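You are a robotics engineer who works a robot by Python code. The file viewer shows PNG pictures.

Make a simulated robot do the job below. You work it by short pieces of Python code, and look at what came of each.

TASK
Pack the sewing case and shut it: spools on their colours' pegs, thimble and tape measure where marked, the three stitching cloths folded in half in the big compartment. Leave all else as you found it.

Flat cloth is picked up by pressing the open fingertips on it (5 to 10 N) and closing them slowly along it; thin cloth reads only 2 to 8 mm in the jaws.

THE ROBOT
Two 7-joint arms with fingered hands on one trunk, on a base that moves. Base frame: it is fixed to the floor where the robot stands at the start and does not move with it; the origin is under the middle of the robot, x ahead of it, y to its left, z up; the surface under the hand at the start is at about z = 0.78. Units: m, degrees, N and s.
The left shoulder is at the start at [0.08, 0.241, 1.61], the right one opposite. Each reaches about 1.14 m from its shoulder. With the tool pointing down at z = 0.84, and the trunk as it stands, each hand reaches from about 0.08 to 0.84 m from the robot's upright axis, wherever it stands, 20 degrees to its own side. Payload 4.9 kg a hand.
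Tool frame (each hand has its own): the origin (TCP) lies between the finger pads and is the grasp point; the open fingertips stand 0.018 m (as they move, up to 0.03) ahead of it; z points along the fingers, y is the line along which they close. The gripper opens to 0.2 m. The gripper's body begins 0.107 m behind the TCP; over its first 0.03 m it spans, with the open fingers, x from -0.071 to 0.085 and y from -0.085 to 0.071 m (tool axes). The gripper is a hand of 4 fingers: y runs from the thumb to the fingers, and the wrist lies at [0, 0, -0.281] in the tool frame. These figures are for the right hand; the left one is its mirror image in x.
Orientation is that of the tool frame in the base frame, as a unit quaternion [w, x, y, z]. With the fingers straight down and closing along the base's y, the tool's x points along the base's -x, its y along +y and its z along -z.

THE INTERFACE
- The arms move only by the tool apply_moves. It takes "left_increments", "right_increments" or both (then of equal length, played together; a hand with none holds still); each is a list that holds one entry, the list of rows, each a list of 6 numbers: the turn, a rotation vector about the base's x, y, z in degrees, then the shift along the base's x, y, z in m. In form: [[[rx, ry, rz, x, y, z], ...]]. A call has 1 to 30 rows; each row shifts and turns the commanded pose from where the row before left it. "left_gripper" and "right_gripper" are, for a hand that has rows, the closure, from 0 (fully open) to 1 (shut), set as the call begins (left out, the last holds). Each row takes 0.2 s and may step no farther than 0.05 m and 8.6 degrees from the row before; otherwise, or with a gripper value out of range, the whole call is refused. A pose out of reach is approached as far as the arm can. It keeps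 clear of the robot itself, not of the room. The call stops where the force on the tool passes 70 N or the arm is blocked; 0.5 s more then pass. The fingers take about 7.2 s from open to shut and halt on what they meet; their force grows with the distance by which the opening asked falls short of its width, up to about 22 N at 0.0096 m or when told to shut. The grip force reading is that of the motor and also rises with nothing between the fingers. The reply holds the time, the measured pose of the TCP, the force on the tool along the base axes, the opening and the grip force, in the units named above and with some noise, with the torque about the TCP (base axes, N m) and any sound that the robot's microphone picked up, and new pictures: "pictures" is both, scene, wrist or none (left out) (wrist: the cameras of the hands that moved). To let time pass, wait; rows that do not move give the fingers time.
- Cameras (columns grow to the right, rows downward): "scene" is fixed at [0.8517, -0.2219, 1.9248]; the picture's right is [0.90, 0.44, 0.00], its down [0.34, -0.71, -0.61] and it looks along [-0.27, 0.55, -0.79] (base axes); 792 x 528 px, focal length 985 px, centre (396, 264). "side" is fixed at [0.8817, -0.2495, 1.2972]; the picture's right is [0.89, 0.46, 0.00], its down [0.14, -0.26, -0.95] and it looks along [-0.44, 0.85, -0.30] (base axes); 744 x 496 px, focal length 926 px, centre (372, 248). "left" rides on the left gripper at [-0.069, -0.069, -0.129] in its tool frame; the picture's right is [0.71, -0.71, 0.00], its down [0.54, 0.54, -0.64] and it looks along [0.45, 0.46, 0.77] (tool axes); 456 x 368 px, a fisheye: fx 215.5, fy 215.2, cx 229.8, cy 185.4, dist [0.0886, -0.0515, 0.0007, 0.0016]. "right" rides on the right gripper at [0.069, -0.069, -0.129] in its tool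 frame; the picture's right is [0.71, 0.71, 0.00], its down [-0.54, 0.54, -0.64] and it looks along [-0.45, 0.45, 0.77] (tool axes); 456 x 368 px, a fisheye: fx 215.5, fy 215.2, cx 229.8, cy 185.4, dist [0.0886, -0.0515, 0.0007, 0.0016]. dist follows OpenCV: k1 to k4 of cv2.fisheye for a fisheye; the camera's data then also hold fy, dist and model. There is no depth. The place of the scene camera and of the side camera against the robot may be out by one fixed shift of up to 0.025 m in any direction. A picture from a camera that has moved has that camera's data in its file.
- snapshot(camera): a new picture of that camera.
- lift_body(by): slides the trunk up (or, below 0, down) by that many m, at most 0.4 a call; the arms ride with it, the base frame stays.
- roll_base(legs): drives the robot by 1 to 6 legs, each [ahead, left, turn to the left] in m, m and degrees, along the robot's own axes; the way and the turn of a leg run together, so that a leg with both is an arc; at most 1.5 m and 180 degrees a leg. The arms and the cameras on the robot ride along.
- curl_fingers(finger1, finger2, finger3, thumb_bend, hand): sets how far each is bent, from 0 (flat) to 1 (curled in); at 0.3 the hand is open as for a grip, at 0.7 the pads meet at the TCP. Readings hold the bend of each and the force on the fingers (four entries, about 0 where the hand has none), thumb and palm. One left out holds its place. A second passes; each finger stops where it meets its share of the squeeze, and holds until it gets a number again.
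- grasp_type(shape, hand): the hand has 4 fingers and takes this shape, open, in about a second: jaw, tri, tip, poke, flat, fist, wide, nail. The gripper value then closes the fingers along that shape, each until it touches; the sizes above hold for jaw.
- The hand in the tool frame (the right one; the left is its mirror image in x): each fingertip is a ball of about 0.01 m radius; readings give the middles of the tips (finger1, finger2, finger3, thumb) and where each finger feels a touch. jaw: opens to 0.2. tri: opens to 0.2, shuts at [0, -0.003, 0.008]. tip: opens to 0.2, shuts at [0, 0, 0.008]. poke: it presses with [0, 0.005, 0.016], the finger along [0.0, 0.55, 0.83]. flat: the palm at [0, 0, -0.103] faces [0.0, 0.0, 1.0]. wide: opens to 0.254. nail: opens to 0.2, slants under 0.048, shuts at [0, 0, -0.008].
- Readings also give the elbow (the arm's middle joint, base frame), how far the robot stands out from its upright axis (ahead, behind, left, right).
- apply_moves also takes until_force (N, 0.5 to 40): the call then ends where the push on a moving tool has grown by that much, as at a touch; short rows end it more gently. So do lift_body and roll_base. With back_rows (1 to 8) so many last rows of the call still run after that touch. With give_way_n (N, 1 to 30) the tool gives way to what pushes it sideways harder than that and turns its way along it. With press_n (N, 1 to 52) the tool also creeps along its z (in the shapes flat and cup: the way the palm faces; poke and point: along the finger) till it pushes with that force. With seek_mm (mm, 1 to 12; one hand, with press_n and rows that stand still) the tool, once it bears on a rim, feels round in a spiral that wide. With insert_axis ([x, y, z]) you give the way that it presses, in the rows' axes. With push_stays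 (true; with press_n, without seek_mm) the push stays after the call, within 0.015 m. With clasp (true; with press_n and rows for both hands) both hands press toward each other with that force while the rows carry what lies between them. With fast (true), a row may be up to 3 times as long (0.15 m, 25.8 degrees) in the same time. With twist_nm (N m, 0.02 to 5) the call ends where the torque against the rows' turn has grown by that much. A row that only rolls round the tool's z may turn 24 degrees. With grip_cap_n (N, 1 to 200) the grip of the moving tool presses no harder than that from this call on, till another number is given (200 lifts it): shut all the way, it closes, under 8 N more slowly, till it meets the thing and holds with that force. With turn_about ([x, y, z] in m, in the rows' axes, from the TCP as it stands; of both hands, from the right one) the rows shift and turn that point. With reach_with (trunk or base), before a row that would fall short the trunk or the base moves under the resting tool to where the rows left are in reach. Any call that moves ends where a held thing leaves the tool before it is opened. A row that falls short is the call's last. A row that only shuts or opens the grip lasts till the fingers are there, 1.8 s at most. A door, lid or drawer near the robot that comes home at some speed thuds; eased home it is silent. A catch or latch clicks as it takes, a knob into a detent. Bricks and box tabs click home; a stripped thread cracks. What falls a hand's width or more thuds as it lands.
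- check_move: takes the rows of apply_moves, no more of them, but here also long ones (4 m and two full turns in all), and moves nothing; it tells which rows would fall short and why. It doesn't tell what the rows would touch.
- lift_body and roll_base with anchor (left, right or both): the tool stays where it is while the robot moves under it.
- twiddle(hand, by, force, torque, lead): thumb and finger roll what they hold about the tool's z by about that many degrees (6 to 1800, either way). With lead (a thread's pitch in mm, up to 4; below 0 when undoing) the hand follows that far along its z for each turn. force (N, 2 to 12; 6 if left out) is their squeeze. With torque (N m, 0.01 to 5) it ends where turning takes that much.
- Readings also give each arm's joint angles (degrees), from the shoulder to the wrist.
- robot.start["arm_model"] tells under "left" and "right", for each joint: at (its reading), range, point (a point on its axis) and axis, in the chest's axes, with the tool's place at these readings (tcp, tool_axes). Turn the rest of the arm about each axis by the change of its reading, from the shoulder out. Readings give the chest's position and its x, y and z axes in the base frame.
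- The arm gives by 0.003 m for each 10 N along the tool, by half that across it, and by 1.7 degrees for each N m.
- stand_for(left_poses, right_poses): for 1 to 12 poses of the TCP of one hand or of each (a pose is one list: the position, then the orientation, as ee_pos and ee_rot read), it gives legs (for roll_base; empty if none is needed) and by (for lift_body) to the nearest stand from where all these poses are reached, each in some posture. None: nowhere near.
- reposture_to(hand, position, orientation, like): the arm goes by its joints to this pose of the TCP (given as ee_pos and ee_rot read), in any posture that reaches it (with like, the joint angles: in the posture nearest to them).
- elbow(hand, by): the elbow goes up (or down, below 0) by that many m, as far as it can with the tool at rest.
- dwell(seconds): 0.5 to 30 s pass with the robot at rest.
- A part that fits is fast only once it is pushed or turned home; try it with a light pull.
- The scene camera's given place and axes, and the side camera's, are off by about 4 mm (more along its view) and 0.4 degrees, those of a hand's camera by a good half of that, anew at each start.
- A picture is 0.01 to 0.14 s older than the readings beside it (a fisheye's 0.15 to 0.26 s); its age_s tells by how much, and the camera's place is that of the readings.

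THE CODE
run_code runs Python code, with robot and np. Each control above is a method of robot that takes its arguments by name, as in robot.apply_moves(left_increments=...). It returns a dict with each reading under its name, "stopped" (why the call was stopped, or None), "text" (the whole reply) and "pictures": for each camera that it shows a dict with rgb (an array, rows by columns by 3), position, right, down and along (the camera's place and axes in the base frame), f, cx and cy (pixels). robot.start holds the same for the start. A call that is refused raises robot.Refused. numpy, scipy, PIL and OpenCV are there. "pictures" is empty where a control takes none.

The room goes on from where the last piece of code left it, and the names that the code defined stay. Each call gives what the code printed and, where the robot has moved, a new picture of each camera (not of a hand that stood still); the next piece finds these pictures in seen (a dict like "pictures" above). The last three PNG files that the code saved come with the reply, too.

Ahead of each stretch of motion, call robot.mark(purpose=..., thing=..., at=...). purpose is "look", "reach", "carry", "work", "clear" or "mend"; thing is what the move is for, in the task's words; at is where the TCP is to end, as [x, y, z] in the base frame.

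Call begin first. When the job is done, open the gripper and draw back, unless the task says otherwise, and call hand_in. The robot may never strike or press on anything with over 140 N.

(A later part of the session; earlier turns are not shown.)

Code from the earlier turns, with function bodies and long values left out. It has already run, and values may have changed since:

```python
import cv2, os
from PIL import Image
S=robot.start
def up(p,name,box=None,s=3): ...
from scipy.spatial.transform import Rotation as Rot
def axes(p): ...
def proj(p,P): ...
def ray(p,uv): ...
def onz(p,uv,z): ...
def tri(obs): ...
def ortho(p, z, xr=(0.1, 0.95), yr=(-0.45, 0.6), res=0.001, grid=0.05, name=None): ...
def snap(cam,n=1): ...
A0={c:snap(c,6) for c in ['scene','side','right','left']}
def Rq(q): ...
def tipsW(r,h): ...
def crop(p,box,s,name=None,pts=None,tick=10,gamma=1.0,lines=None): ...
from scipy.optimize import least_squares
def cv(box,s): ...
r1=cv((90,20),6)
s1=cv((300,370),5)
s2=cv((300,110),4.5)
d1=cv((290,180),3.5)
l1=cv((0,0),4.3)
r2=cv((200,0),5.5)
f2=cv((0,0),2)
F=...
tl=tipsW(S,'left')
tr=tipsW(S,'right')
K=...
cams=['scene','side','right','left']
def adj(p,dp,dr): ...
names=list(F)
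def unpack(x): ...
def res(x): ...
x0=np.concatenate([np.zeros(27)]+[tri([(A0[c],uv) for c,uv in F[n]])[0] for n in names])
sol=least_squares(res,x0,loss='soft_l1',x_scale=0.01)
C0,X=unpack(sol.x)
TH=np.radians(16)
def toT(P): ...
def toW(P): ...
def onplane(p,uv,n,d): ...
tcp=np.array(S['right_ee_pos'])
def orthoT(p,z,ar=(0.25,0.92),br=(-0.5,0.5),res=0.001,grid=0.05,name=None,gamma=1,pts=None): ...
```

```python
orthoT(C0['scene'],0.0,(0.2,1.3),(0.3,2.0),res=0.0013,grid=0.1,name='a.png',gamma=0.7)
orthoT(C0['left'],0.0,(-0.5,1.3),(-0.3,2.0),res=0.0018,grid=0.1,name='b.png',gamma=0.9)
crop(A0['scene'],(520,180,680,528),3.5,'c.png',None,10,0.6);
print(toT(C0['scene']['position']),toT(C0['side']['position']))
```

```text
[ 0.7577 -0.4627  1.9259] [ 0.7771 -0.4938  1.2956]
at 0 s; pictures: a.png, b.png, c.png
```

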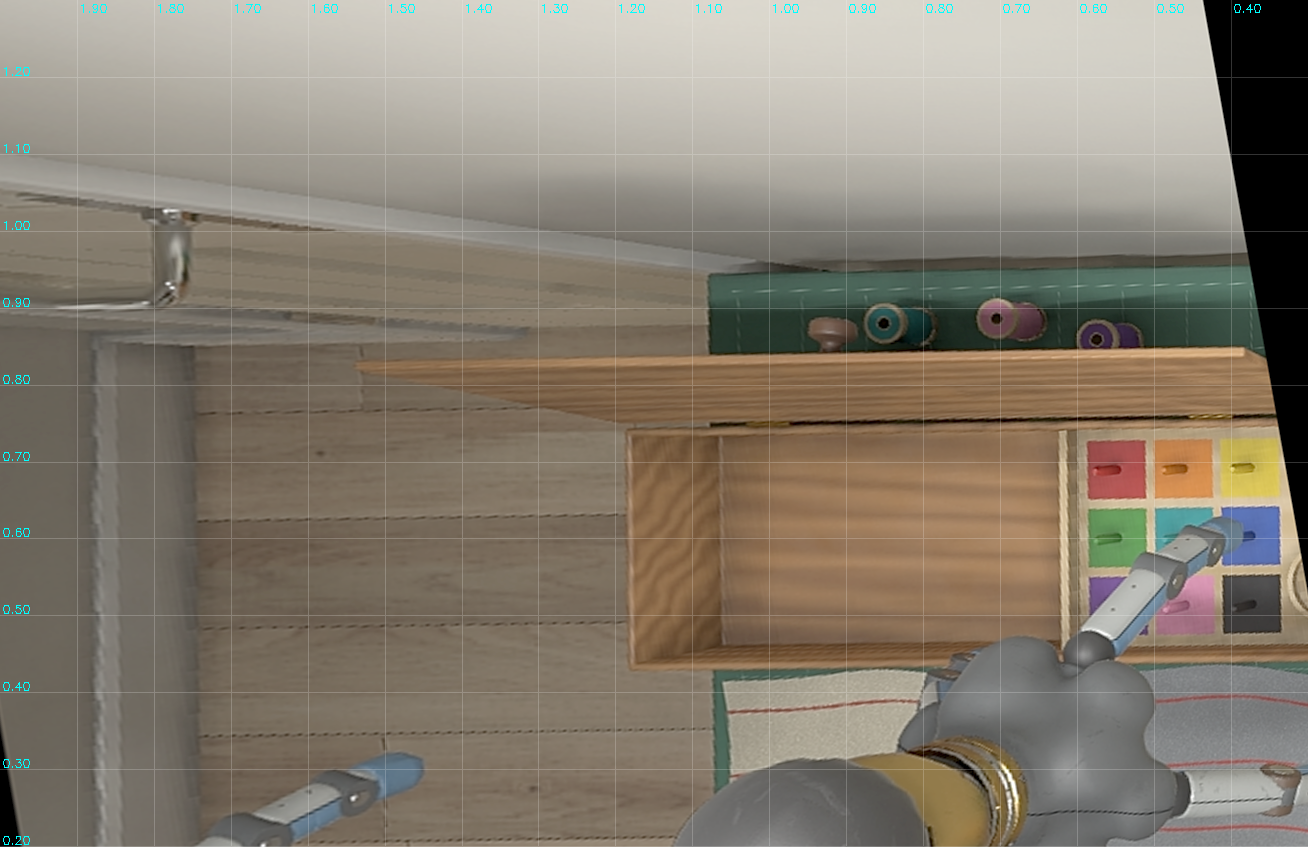

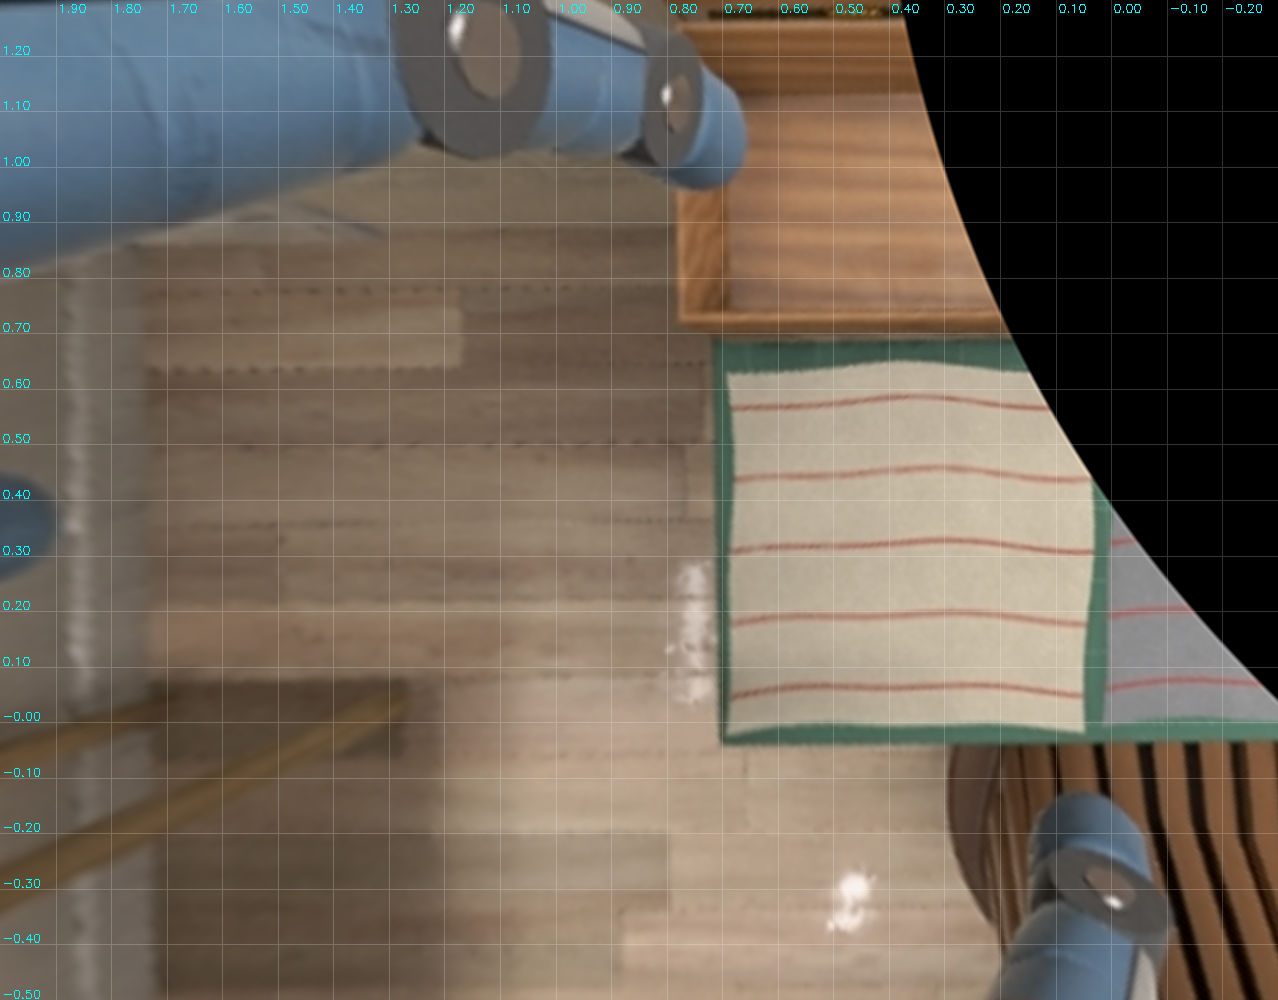

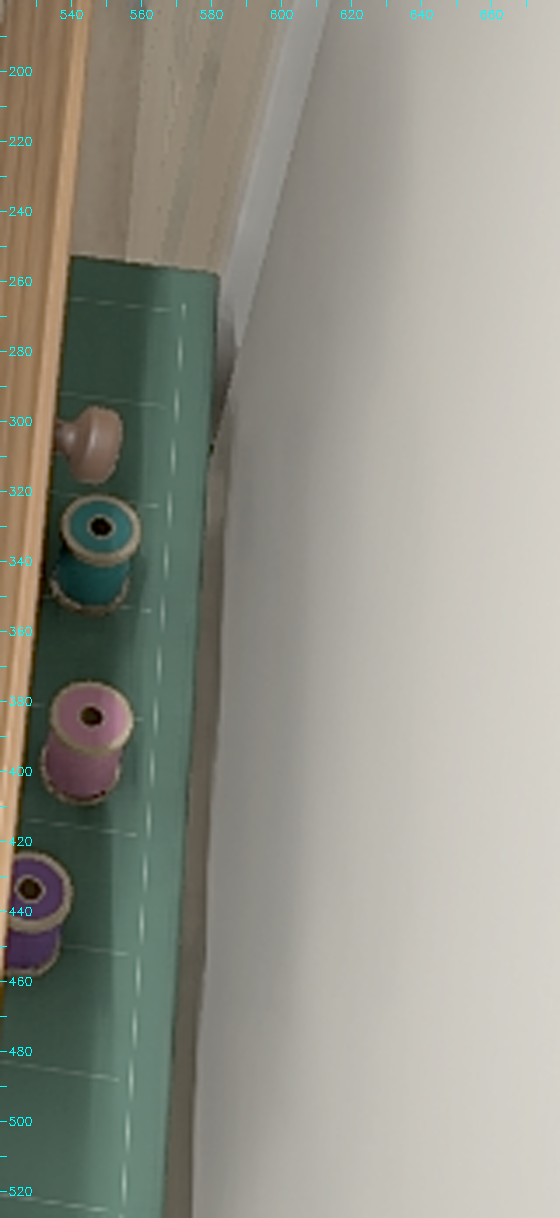

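```python
TH=np.radians(16.7)
for n,P in zip(names,X): print(n,toT(P))
AM=S['arm_model']
def fk(h,q):
    m=AM[h]; R=np.eye(3); t=np.zeros(3); pts=[]
    for i in range(7):
        p=R@np.array(m['point'][i])+t; ax=R@np.array(m['axis'][i]); ax/=np.linalg.norm(ax)
        Ri=Rot.from_rotvec(ax*np.radians(q[i]-m['at'][i])).as_matrix()
        R=Ri@R; t=Ri@(t-p)+p; pts.append(p)
    return R@np.array(m['tcp'])+t, R@np.array(m['tool_axes']).T, np.array(pts)
def ik(h,pc,Rc,q0):
    rg=np.array(AM[h]['range']); q0=np.clip(np.array(q0,float),rg[:,0]+3.1,rg[:,1]-3.1)
    def f(q):
        p,R,_=fk(h,q); return np.concatenate([(p-pc)*1000,np.degrees(Rot.from_matrix(R@Rc.T).as_rotvec())*3,(q-q0)*0.003,(q-rg.mean(1))/(rg[:,1]-rg[:,0])*1.0])
    s=least_squares(f,q0,bounds=(rg[:,0]+3,rg[:,1]-3),max_nfev=60)
    return s.x,np.linalg.norm(s.fun[:3]),np.linalg.norm(s.fun[3:6])/3
RZ=lambda d:Rot.from_euler('z',d,degrees=True)
R_DOWN=Rq([0,0,1,0])
def oriT(yaw=0,ta=0,tb=0):
    # in the table frame. yaw about vertical from the plain down pose; ta: wrist leans to +a ; tb: wrist leans to +b
    return Rot.from_rotvec(np.radians([-tb,ta,0]))*RZ(yaw)*R_DOWN
def oriW(R): return RZ(np.degrees(TH))*R
def test(base,poses):
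    a,b,hd,zs=base; out=[]
    for nm,h,p,R in poses:
        Rb=RZ(hd); pc=Rb.inv().apply(np.array(p)-[a,b,zs]); Rc=(Rb.inv()*R).as_matrix()
        q0=[-20,10,20,80,0,-60,-45] if h=='right' else [-20,10,20,80,0,-60,45]
        q,e,er=ik(h,pc,Rc,q0); el=Rb.apply(fk(h,q)[2][3])+[a,b,zs]
        print('  %-10s err %.1f %.1f'%(nm,e,er),np.round(q),np.round(el,2))
poses=[('teal','right',(0.83,0.28,0.83),oriT(-45,-11)),('purple','right',(0.817,0.12,0.83),oriT(-45,-4)),('green','right',(0.80,-0.26,0.83),oriT(-45,-12)),('pegk','right',(0.62,0.01,0.88),oriT(-45,8)),
('lidtop','left',(0.792,0.39,1.05),oriT(-90,-10)),('liddown','left',(0.585,0.39,0.90),oriT(-90,-70)),
('brownL','left',(0.44,-0.12,0.80),oriT(45,0)),('brownR','right',(0.44,-0.30,0.80),oriT(-45,0)),('creamR','right',(0.44,0.22,0.80),oriT(-45,0)),('compR','right',(0.72,0.2,0.83),oriT(-45,-25))]
for base in [(-0.005,0.17,0,1.35),(-0.005,0.17,8,1.38),(0.04,0.15,0,1.40)]:
    print(base); test(base,poses)
```

```text
k00 [ 0.5985 -0.0147  0.8277]
k10 [ 0.6411 -0.0124  0.8223]
k11 [0.641  0.0296 0.8236]
b00 [ 0.6483 -0.0124  0.8219]
b10 [ 0.6916 -0.013   0.823 ]
b11 [0.6914 0.0301 0.8233]
b01 [0.6481 0.0286 0.8264]
r00 [0.6985 0.088  0.8206]
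r10 [0.7419 0.0868 0.8217]
r11 [0.7422 0.1295 0.8226]
r01 [0.6985 0.1302 0.8211]
g10 [0.6909 0.0871 0.8209]
g11 [0.691  0.131  0.8201]
g01 [0.6474 0.1295 0.8223]
p11 [0.6405 0.1298 0.822 ]
p00 [0.5984 0.0816 0.8324]
cream11 [0.5604 0.4312 0.7876]
cream00 [0.311  0.1866 0.7868]
gray01 [0.3147 0.1745 0.7884]
tab01 [0.3043 0.4381 0.7868]
case01 [0.5833 0.431  0.8709]
case11 [0.7548 0.4307 0.8716]
floor01 [0.5907 0.4185 0.8032]
lidfar [0.7934 0.433  1.0547]
lidnear [ 0.7956 -0.0881  1.0524]
tab11 [0.8736 0.441  0.7853]
teal [0.831  0.2792 0.8242]
knob [0.8168 0.1746 1.0247]
(-0.005, 0.17, 0, 1.35)
  teal       err 0.0 0.0 [-26.  51.  -2.  45.  -4. -86. -18.] [0.41 0.09 1.1 ]
  purple     err 0.0 0.0 [-15.  44.  -0.  59.  -1. -99. -30.] [0.4  0.01 1.06]
  green      err 0.0 0.0 [ 10.  35.   9.  74.  -2. -98. -63.] [ 0.36 -0.13  1.01]
  pegk       err 0.0 0.0 [ -57.   51.   77.   99.  -56. -112.  -78.] [0.3  0.2  1.07]
  lidtop     err 0.0 0.0 [  31.   59.  -53.   89.   46. -112.   34.] [0.43 0.58 1.14]
  liddown    err 0.0 0.0 [ -9. -26.   3. 131.  -9. -35.  11.] [-0.09  0.43  0.93]
  brownL     err 0.0 0.0 [ -88.   36.   52.   84.  -29. -106.  169.] [0.11 0.12 1.  ]
  brownR     err 0.0 0.0 [ -72.  -30.   83.  119.   32. -112.  -42.] [ 0.04 -0.3   0.96]
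  creamR     err 0.0 0.0 [  29.   29.  -87.  113.   31. -112.   25.] [ 0.28 -0.14  0.96]
  compR      err 0.0 0.0 [-22.  22.  -7.  93. -10. -92. -18.] [0.26 0.01 0.95]
(-0.005, 0.17, 8, 1.38)
  teal       err 0.0 0.0 [-19.  44.   1.  55.  -5. -89. -19.] [0.41 0.09 1.09]
  purple     err 0.0 0.0 [  -9.   37.    4.   66.   -3. -100.  -32.] [0.4  0.02 1.05]
  green      err 0.0 0.0 [ 15.  31.  15.  78.  -4. -97. -67.] [ 0.37 -0.11  1.02]
  pegk       err 0.0 0.0 [ -53.   46.   81.  103.  -53. -112.  -79.] [0.3  0.2  1.08]
  lidtop     err 0.0 0.0 [ -34.   53.   40.   81.  -33. -112.  -20.] [0.39 0.28 1.14]
  liddown    err 0.0 0.0 [-13. -22.  -0. 124.  -9. -32.   9.] [-0.09  0.43  0.95]
  brownL     err 0.0 0.0 [ -90.   38.   50.   75.  -28. -100.  169.] [0.11 0.13 1.04]
  brownR     err 0.0 0.0 [ -49.  -22.   76.  119.   23. -112.  -55.] [ 0.05 -0.22  0.96]
  creamR     err 0.0 0.0 [  68.  -21.  -85.  115.  -23. -112.  -29.] [0.06 0.1  0.96]
  compR      err 0.0 0.0 [-18.  16.  -3.  97. -11. -91. -19.] [0.25 0.01 0.96]
(0.04, 0.15, 0, 1.4)
  teal       err 0.0 0.0 [-28.  45.  -3.  50.  -4. -85. -14.] [0.42 0.07 1.11]
  purple     err 0.0 0.0 [-17.  37.  -1.  65.  -1. -98. -27.] [ 0.4  -0.01  1.07]
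  green      err 0.0 0.0 [  3.  28.  18.  81.  -5. -96. -65.] [ 0.36 -0.12  1.02]
  pegk       err 0.0 0.0 [ -65.   43.   81.  103.  -49. -112.  -74.] [0.28 0.17 1.08]
  lidtop     err 0.0 0.0 [ -37.   52.   57.   97.  -43. -112.  -34.] [0.43 0.19 1.14]
  liddown    err 0.0 0.0 [ -8. -34.   5. 128.  -8. -25.  11.] [-0.09  0.42  1.01]
  brownL     err 0.0 0.0 [-100.   33.   64.   87.  -29. -101.  169.] [0.11 0.13 1.03]
  brownR     err 0.0 0.0 [ -38.  -16.   60.  121.   15. -112.  -60.] [ 0.06 -0.19  0.96]
  creamR     err 0.0 0.0 [  33.   12.  -86.  111.   13. -112.   13.] [ 0.22 -0.11  0.96]
  compR      err 0.0 0.0 [-24.  16.  -9.  94. -11. -89. -14.] [ 0.27 -0.02  0.98]
at 0 s; pictures: none, as the robot has not moved
```

```python
def circ(a,b,z,r,n=48):
    t=np.linspace(0,2*np.pi,n+1); return toW(np.stack([a+r*np.cos(t),b+r*np.sin(t),np.full_like(t,z)],1))
ZT=0.786
def cyl(a,b,z0,z1,r,r1=None): return [circ(a,b,z0,r),circ(a,b,z1,r1 or r)]
L=[]
H=0.037
SP={}
for nm,uv in [('blue',r1(106,192)),('yellow',r1(557,297)),('black',r1(205,750)),('red',r1(365,788))]:
    p=toT(onz(C0['right'],uv,ZT+H)); SP[nm]=p[:2]; L+=cyl(p[0],p[1],ZT,ZT+H,0.0152); print(nm,p)
p=toT(onz(C0['right'],r1(481,488),ZT+0.022)); L+=cyl(p[0],p[1],ZT,ZT+.022,0.0095,0.007); print('thimble',p); SP['thimble']=p[:2]
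p=toT(onz(C0['right'],r1(208,441),ZT+0.018)); L+=cyl(p[0],p[1],ZT,ZT+.018,0.024); print('tape',p); SP['tape']=p[:2]
PEG={}
for i,row in enumerate([['black','pink','purple'],['blue','teal','green'],['yellow','orange','red']]):
    for j,nm in enumerate(row):
        PEG[nm]=np.array([0.6197+0.0503*i,0.0087+0.05*j]); L+=cyl(*PEG[nm],0.822,0.850,0.0033)
p=toT(onz(C0['right'],r1(765,550),0.828)); L+=[circ(p[0],p[1],0.828,0.027)]; print('ring',p)
crop(C0['right'],(90,30,310,200),7,'a.png',None,10,0.8,L)
L2=list(L)
for nm,uv in [('teal',s2(1120,992)),('pink',s1(1231,73)),('purple',s1(1142,320))]:
    p=toT(onz(C0['scene'],uv,ZT+H)); SP[nm]=p[:2]; L2+=cyl(p[0],p[1],ZT,ZT+H,0.0152); print(nm,p)
crop(C0['scene'],(330,310,590,528),5.5,'b.png',None,10,0.7,L2);
```

```text
blue [ 0.6123 -0.2825  0.823 ]
yellow [ 0.591  -0.1398  0.823 ]
black [ 0.7887 -0.1995  0.823 ]
red [ 0.7772 -0.1395  0.823 ]
thimble [ 0.6614 -0.1399  0.808 ]
tape [ 0.6853 -0.2323  0.804 ]
ring [ 0.6326 -0.0516  0.828 ]
teal [0.8314 0.28   0.823 ]
pink [0.8339 0.1959 0.823 ]
purple [0.8172 0.1216 0.823 ]
at 0 s; pictures: a.png, b.png
```

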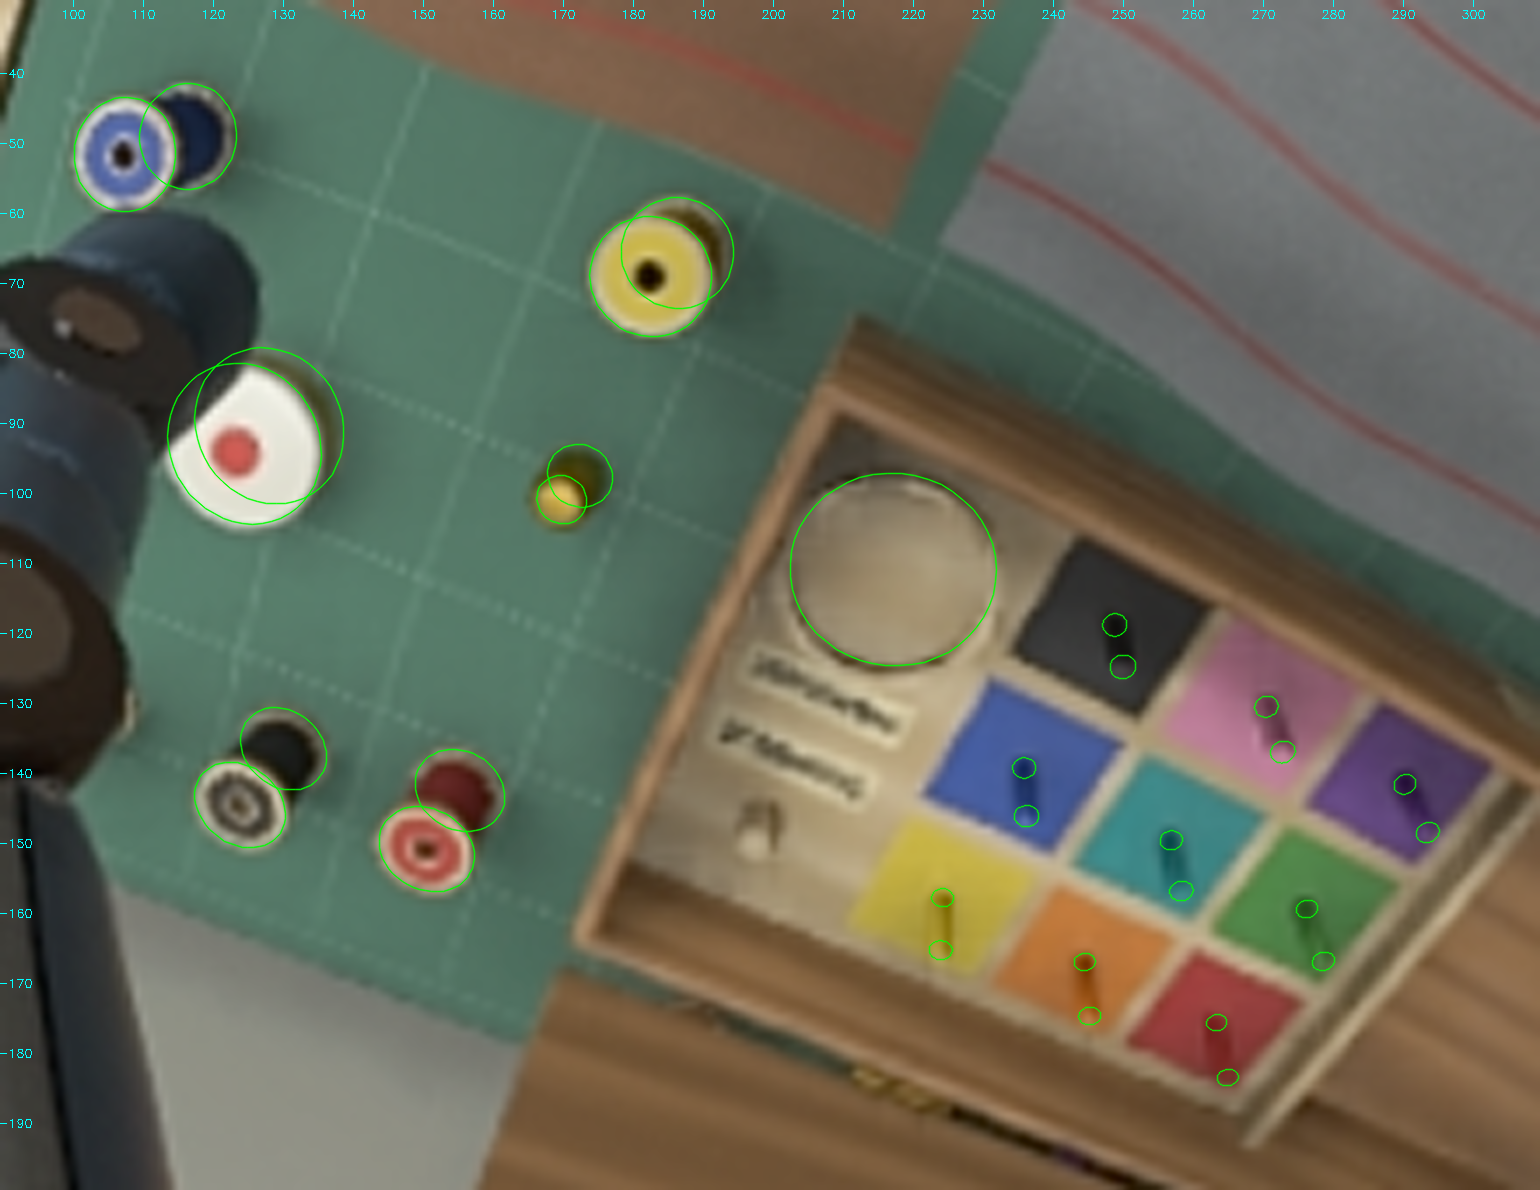

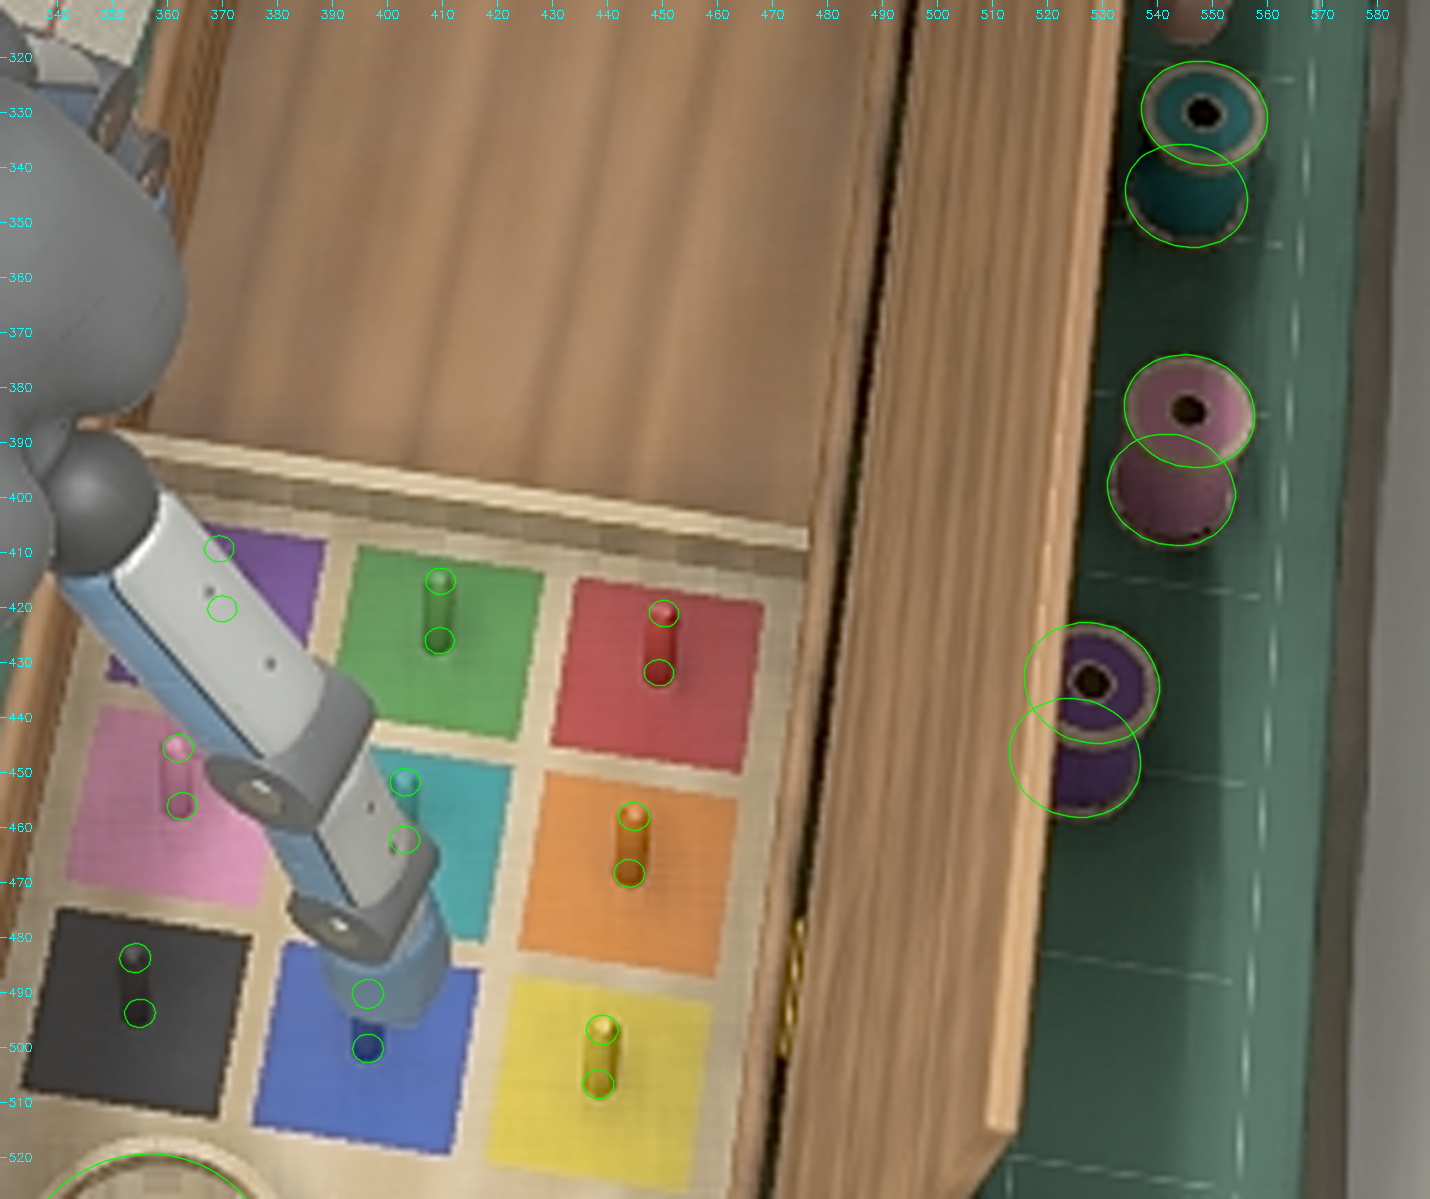

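```python
from scipy.spatial.transform import Slerp
from scipy.interpolate import PchipInterpolator
LAST=dict(S)
def upd(r):
    global LAST
    LAST=dict(LAST); LAST.update({k:v for k,v in r.items() if k!='pictures'}); return r
def poseT(h,r=None):
    r=r or LAST
    return toT(np.array(r[h+'_ee_pos'])),RZ(-np.degrees(TH))*Rq(r[h+'_ee_rot'])
def tipsT(h,r=None): return toT(tipsW(r or LAST,h))
def show(r=None,hs=('left','right')):
    r=r or LAST
    print('t',r['time_s'],'stopped',r.get('stopped'),'base',r['robot x, y, heading'],'chest z',r['chest position'][2], r.get('sound',''))
    for h in hs:
        p,R=poseT(h,r); z=R.apply([0,0,1])
        print(' ',h,p,'zax',np.round(z,3),'F',np.round(toT(r[h+'_contact_force']),1),'gap',r[h+'_finger_gap'],'gf',r[h+'_gripper_force'],'ff',r[h+'_finger forces'],'q',np.round(r[h+'_joint angles']),'elb',np.round(toT(r[h+'_elbow']),2))
def mark(purpose,thing,atT): robot.mark(purpose=purpose,thing=thing,at=[float(v) for v in np.round(toW(atT),4)])
x,y,hd=S['robot x, y, heading']
tgt=toW([-0.005,0.17,0])[:2]; dth=22.7-hd
d=tgt-[x,y]; th=np.radians(dth); v=RZ(-(hd+dth/2)).apply([d[0],d[1],0])[:2]/(np.sin(th/2)/(th/2))
print(v,dth)
mark('reach','yellow spool',[0.591,-0.14,0.83])
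r=upd(robot.roll_base(legs=[[float(v[0]),float(v[1]),float(dth)]],anchor='right'))
print(r['text']); show()
```

```text
[-0.0165  0.1693] 22.4
time_s: 4.3
left_ee_pos: [0.0874, 0.7355, 1.1496]
left_ee_rot: [-0.001, -0.194, 0.981, -0.001]
left_contact_force: [0.8, 0.5, -0.5]
left_torque: [-0.08, 0.16, -0.18]
left_finger_gap: 0.1999
left_gripper_force: 0.1
left_shape: jaw
left_bend: [0.3, 0.3, 0.3, 0.3]
left_finger forces: [0.0, 0.1, 0.1, 0.0, 0.0, 0.0]
left_fingertips: [[-0.1102, -0.0003, 0.0082], [0.0004, 0.11, 0.0069], [0.1099, 0.0009, 0.0069], [-0.0003, -0.1109, 0.0083]]
left_joint angles: [-63.0, -56.0, 73.9, 137.1, 55.4, -104.7, 110.5]
left_elbow: [-0.318, 0.685, 1.35]
right_ee_pos: [0.575, 0.119, 1.08]
right_ee_rot: [0.0, 0.001, 1.0, -0.001]
right_contact_force: [0.2, -0.2, -1.9]
right_torque: [-0.07, 0.03, 0.12]
right_finger_gap: 0.1999
right_gripper_force: 0.1
right_shape: jaw
right_bend: [0.3, 0.3, 0.3, 0.3]
right_finger forces: [0.1, 0.0, 0.0, 0.1, 0.1, 0.0]
right_fingertips: [[0.109, 0.0001, 0.0081], [-0.0006, 0.1088, 0.0082], [-0.1092, -0.0001, 0.0075], [0.0004, -0.11, 0.0076]]
right_joint angles: [-60.5, 40.4, 91.2, 113.9, -42.6, -107.2, -113.8]
right_elbow: [0.193, 0.254, 1.268]
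trunk travel left (down, up): [-0.628, 0.212]
robot x, y, heading: [-0.0447, 0.1651, 22.6]
stands out: [0.68, 0.3, 0.68, 0.4]
chest position: [-0.0472, 0.1685, 1.6095]
chest axes: [[0.9244, 0.3814, -0.0022], [-0.3814, 0.9244, -0.0019], [0.0013, 0.0026, 1.0]]
t 4.3 stopped None base [-0.0447, 0.1651, 22.6] chest z 1.6095 
  left [0.2951 0.6794 1.1496] zax [-0.002 -0.002 -1.   ] F [ 0.9  0.2 -0.5] gap 0.1999 gf 0.1 ff [0.0, 0.1, 0.1, 0.0, 0.0, 0.0] q [ -63.  -56.   74.  137.   55. -105.  110.] elb [-0.11  0.75  1.35]
  right [ 0.5849 -0.0513  1.08  ] zax [-0.001 -0.002 -1.   ] F [ 0.1 -0.2 -1.9] gap 0.1999 gf 0.1 ff [0.1, 0.0, 0.0, 0.1, 0.1, 0.0] q [ -60.   40.   91.  114.  -43. -107. -114.] elb [0.26 0.19 1.27]
at 4 s; pictures: scene, left, side
```

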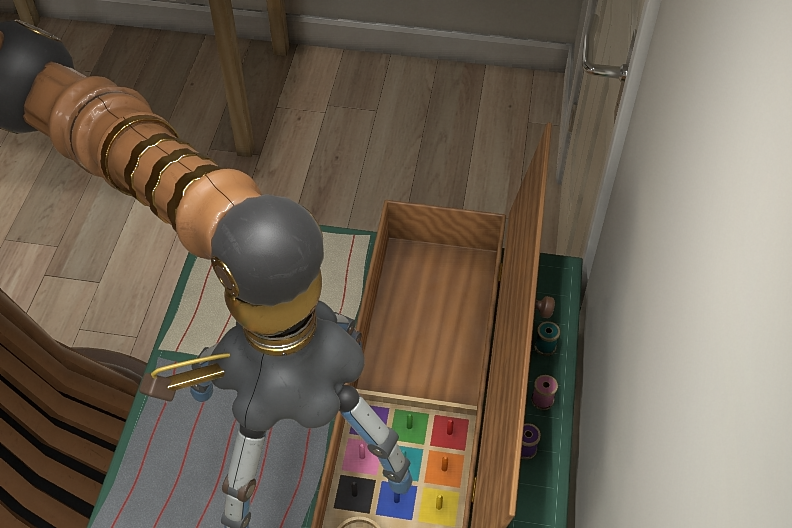

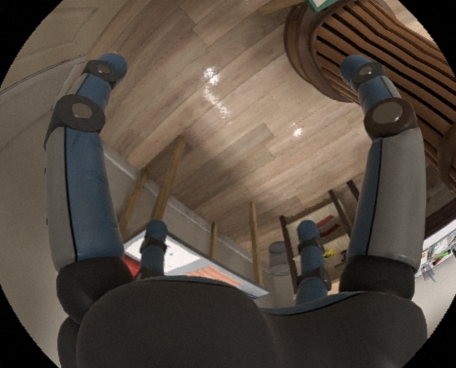

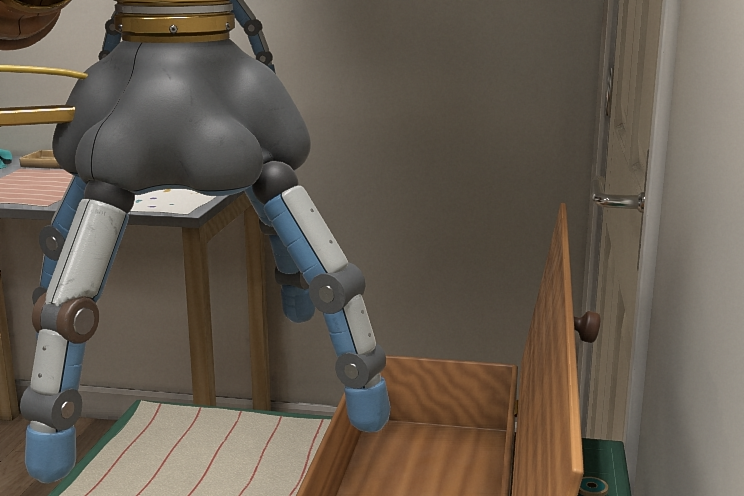

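```python
CMD={h:poseT(h) for h in ('left','right')}
def sync(h=None):
    for k in ([h] if h else ['left','right']): CMD[k]=poseT(k)
def dense(start,wps,n=400):
    P=np.array([start[0]]+[np.array(w[0],float) for w in wps]); Rs=[start[1]]
    for w in wps: Rs.append(w[1] if w[1] is not None else Rs[-1])
    seg=[max(np.linalg.norm(P[i+1]-P[i]),np.degrees((Rs[i+1]*Rs[i].inv()).magnitude())*0.003,1e-5) for i in range(len(wps))]
    s=np.concatenate([[0],np.cumsum(seg)]); u=np.linspace(0,s[-1],n)
    pp=PchipInterpolator(s,P)(u) if len(wps)>1 else P[0]+np.outer(u/s[-1],P[1]-P[0])
    rr=Slerp(s,Rot.concatenate(Rs))(np.clip(u,0,s[-1]))
    return pp,rr
def plan(start,wps,v=0.035,w=6.5,n=None,ease=True):
    pp,rr=dense(start,wps)
    c=np.maximum(np.linalg.norm(np.diff(pp,axis=0),axis=1)/v,np.degrees((rr[1:]*rr[:-1].inv()).magnitude())/w)
    c=np.concatenate([[0],np.cumsum(c+1e-9)])
    if n is None: n=max(int(np.ceil(c[-1]+(1.5 if ease else 0))),2 if ease else 1)
    wt=np.ones(n)
    if ease and n>=3: wt[0]=0.5; wt[-1]=0.4
    if ease and n>=6: wt[1]=0.85; wt[-2]=0.75
    t=np.cumsum(wt)/wt.sum()*c[-1]
    idx=np.interp(t,c,np.arange(len(c))); i0=np.minimum(idx.astype(int),len(c)-2); f=idx-i0
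    P=pp[i0]*(1-f[:,None])+pp[i0+1]*f[:,None]; R=Slerp(np.arange(len(c)),rr)(np.clip(idx,0,len(c)-1))
    return [(P[i],R[i]) for i in range(n)]
def rows_of(start,path):
    out=[];p,R=start
    for q,Q in path:
        out.append([float(x) for x in np.concatenate([toW((Q*R.inv()).as_rotvec(degrees=True)),toW(q-p)])]); p,R=q,Q
    return out
def run(paths,grip=None,hold=0,**kw):
    n=max(len(p) for p in paths.values())+hold; a={}
    for h,p in paths.items():
        p=list(p)+[p[-1]]*(n-len(p)); a[h+'_increments']=[rows_of(CMD[h],p)]
        if grip and grip.get(h) is not None: a[h+'_gripper']=float(np.clip(1-grip[h]/0.2,0,1))
    r=upd(robot.apply_moves(**a,**kw))
    for h,p in paths.items():
        CMD[h]=p[-1]
        if r['stopped'] or 'press_n' in kw or 'give_way_n' in kw: sync(h)
    return r
def go(h,wps,gap=None,v=0.035,w=6.5,n=None,hold=0,**kw):
    r=run({h:plan(CMD[h],wps,v,w,n)},{h:gap},hold,**kw); show(r,(h,)); print('   err',np.round((poseT(h)[0]-np.array(wps[-1][0]))*1000,1)); return r
def chk(h,wps,v=0.035,w=6.5):
    return robot.check_move(**{h+'_increments':[rows_of(CMD[h],plan(CMD[h],wps,v,w))]})['text']
mark('reach','blue spool',[0.612,-0.2825,0.83])
r=upd(robot.lift_body(by=-0.12)); show(); sync()
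W=[((0.612,-0.2825,0.90),oriT(-45))]
print(chk('right',W))
```

```text
t 6.3 stopped None base [-0.0447, 0.1651, 22.6] chest z 1.4896 
  left [0.2951 0.6797 1.0298] zax [-0.002 -0.002 -1.   ] F [-0.7  1.1 -0.3] gap 0.1999 gf 0.1 ff [0.0, 0.0, 0.0, 0.1, 0.1, 0.0] q [ -63.  -56.   74.  137.   56. -105.  110.] elb [-0.11  0.75  1.23]
  right [ 0.585  -0.0513  0.9605] zax [-0.001 -0.002 -1.   ] F [-0.5  0.1  1. ] gap 0.1999 gf 0.1 ff [0.0, 0.0, 0.0, 0.0, 0.1, 0.1] q [ -60.   40.   91.  114.  -43. -107. -114.] elb [0.26 0.19 1.15]
every row is in reach
right fingertips at the last pose, as now bent (base frame): [[0.571, -0.044, 0.892], [0.718, 0.0, 0.892], [0.763, -0.148, 0.892], [0.615, -0.193, 0.891]]
at 6 s; pictures: scene, right, left, side
```

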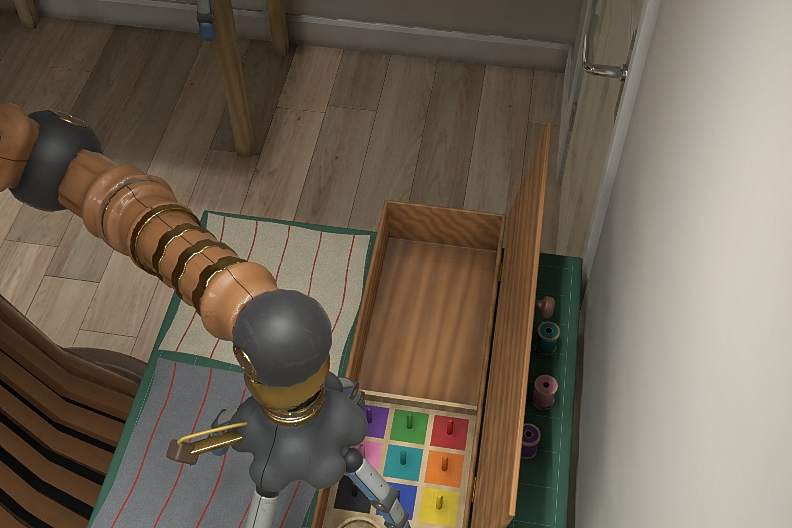

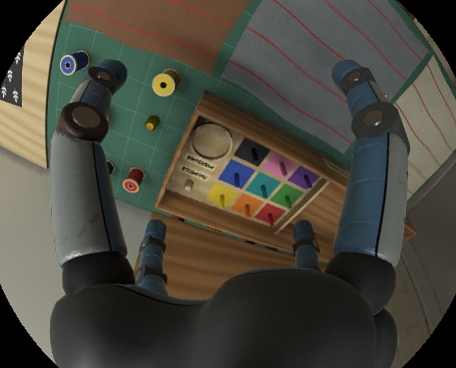

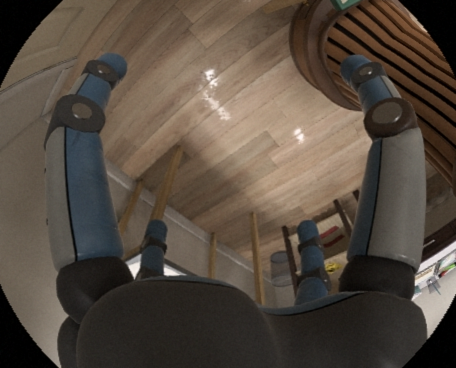

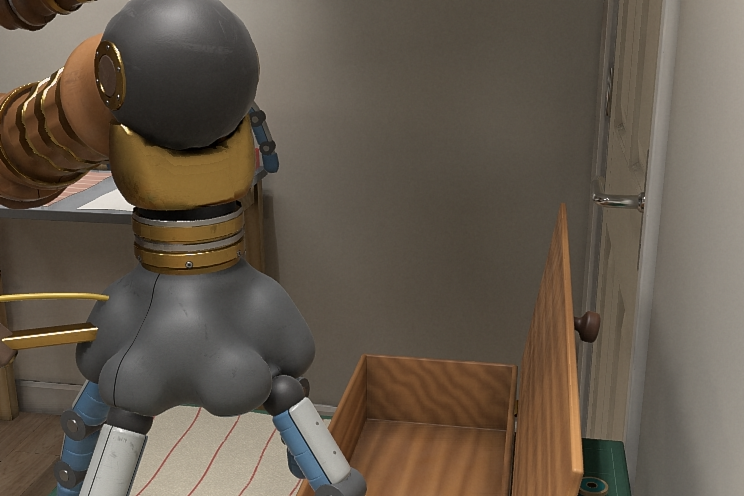

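```python
A1={c:snap(c,5) for c in ['scene','side','right']}; R1=dict(LAST)
r=go('right',[((0.600,-0.18,0.94),oriT(-34)),((0.612,-0.2825,0.885),oriT(-45))],gap=0.056,v=0.025)
print(r['text'])
```

```text
t 9.8 stopped None base [-0.0447, 0.1651, 22.6] chest z 1.4893 
  right [ 0.6107 -0.2841  0.8844] zax [-0.003  0.002 -1.   ] F [0.5 0.9 0.1] gap 0.0563 gf 0.1 ff [0.0, 0.0, 0.0, 0.0, 0.1, 0.0] q [ -26.   46.   92.   95.  -46.  -92. -109.] elb [0.4  0.07 1.18]
   err [-1.3 -1.6 -0.6]
time_s: 9.8
left_ee_pos: [0.0875, 0.7357, 1.0297]
left_ee_rot: [-0.001, -0.194, 0.981, -0.001]
left_contact_force: [-0.8, 1.4, 0.3]
left_torque: [-0.18, -0.25, 0.03]
left_finger_gap: 0.1999
left_gripper_force: 0.0
left_shape: jaw
left_bend: [0.3, 0.3, 0.3, 0.3]
left_finger forces: [0.1, 0.1, 0.0, 0.1, 0.1, 0.0]
left_fingertips: [[-0.1102, -0.0003, 0.0082], [0.0004, 0.11, 0.0069], [0.1099, 0.0009, 0.0069], [-0.0003, -0.1109, 0.0083]]
left_joint angles: [-62.9, -56.0, 74.0, 137.0, 55.5, -104.7, 110.3]
left_elbow: [-0.318, 0.684, 1.23]
right_ee_pos: [0.6666, -0.0966, 0.8844]
right_ee_rot: [-0.002, 0.244, 0.97, 0.0]
right_contact_force: [0.2, 1.0, 0.1]
right_torque: [-0.27, 0.11, 0.16]
right_finger_gap: 0.0563
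right_gripper_force: 0.1
right_shape: jaw
right_bend: [0.59, 0.59, 0.59, 0.59]
right_finger forces: [0.0, 0.0, 0.0, 0.0, 0.1, 0.0]
right_fingertips: [[0.0374, 0.0001, 0.0081], [0.0003, 0.0377, 0.0088], [-0.0362, 0.0007, 0.0084], [-0.0004, -0.0369, 0.0078]]
right_joint angles: [-25.7, 46.0, 91.9, 95.4, -45.9, -92.5, -108.8]
right_elbow: [0.361, 0.183, 1.178]
right joints allow a turn about the tool's z of: [300.0, -90.0]
trunk travel left (down, up): [-0.508, 0.332]
robot x, y, heading: [-0.0447, 0.1651, 22.6]
stands out: [0.64, 0.3, 0.67, 0.59]
chest position: [-0.0462, 0.1674, 1.4893]
chest axes: [[0.9245, 0.3813, -0.0027], [-0.3813, 0.9245, -0.0012], [0.0021, 0.0022, 1.0]]
at 10 s; pictures: scene, right, side
```

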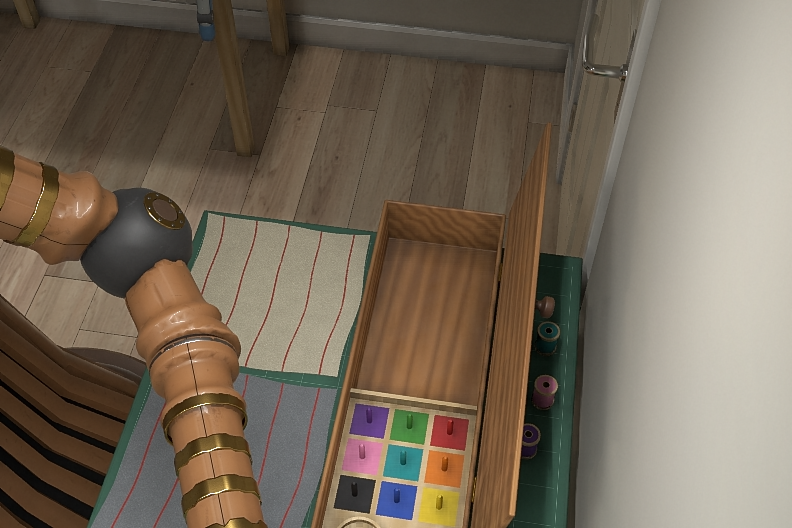

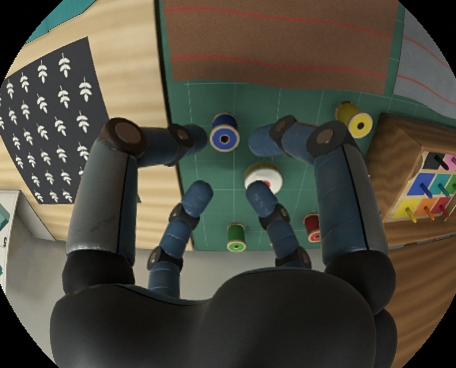

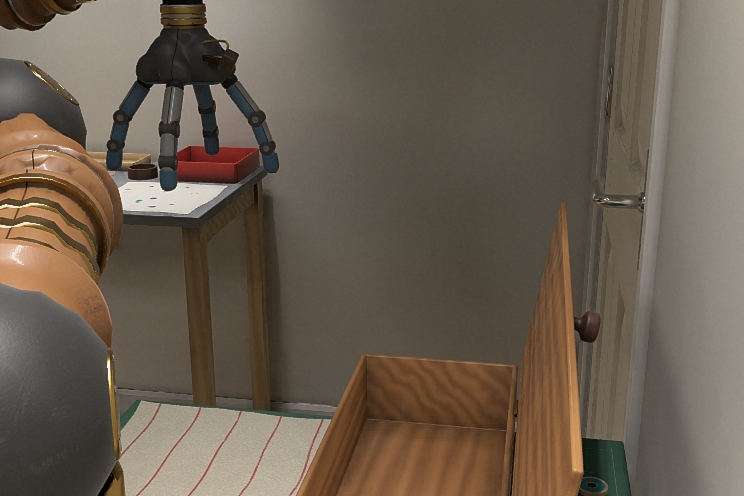

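```python
A2={c:snap(c,5) for c in ['scene','right']}; R2=dict(LAST)
crop(A2['right'],(90,80,370,300),5.5,'a.png',tipsW(LAST,'right'),10,0.65)
crop(A2['right'],(320,80,456,300),5.5,'b.png',None,10,0.7)
crop(A1['right'],(130,70,340,260),7,'c.png',None,10,0.8);
```

```text
at 10 s; pictures: a.png, b.png, c.png
```

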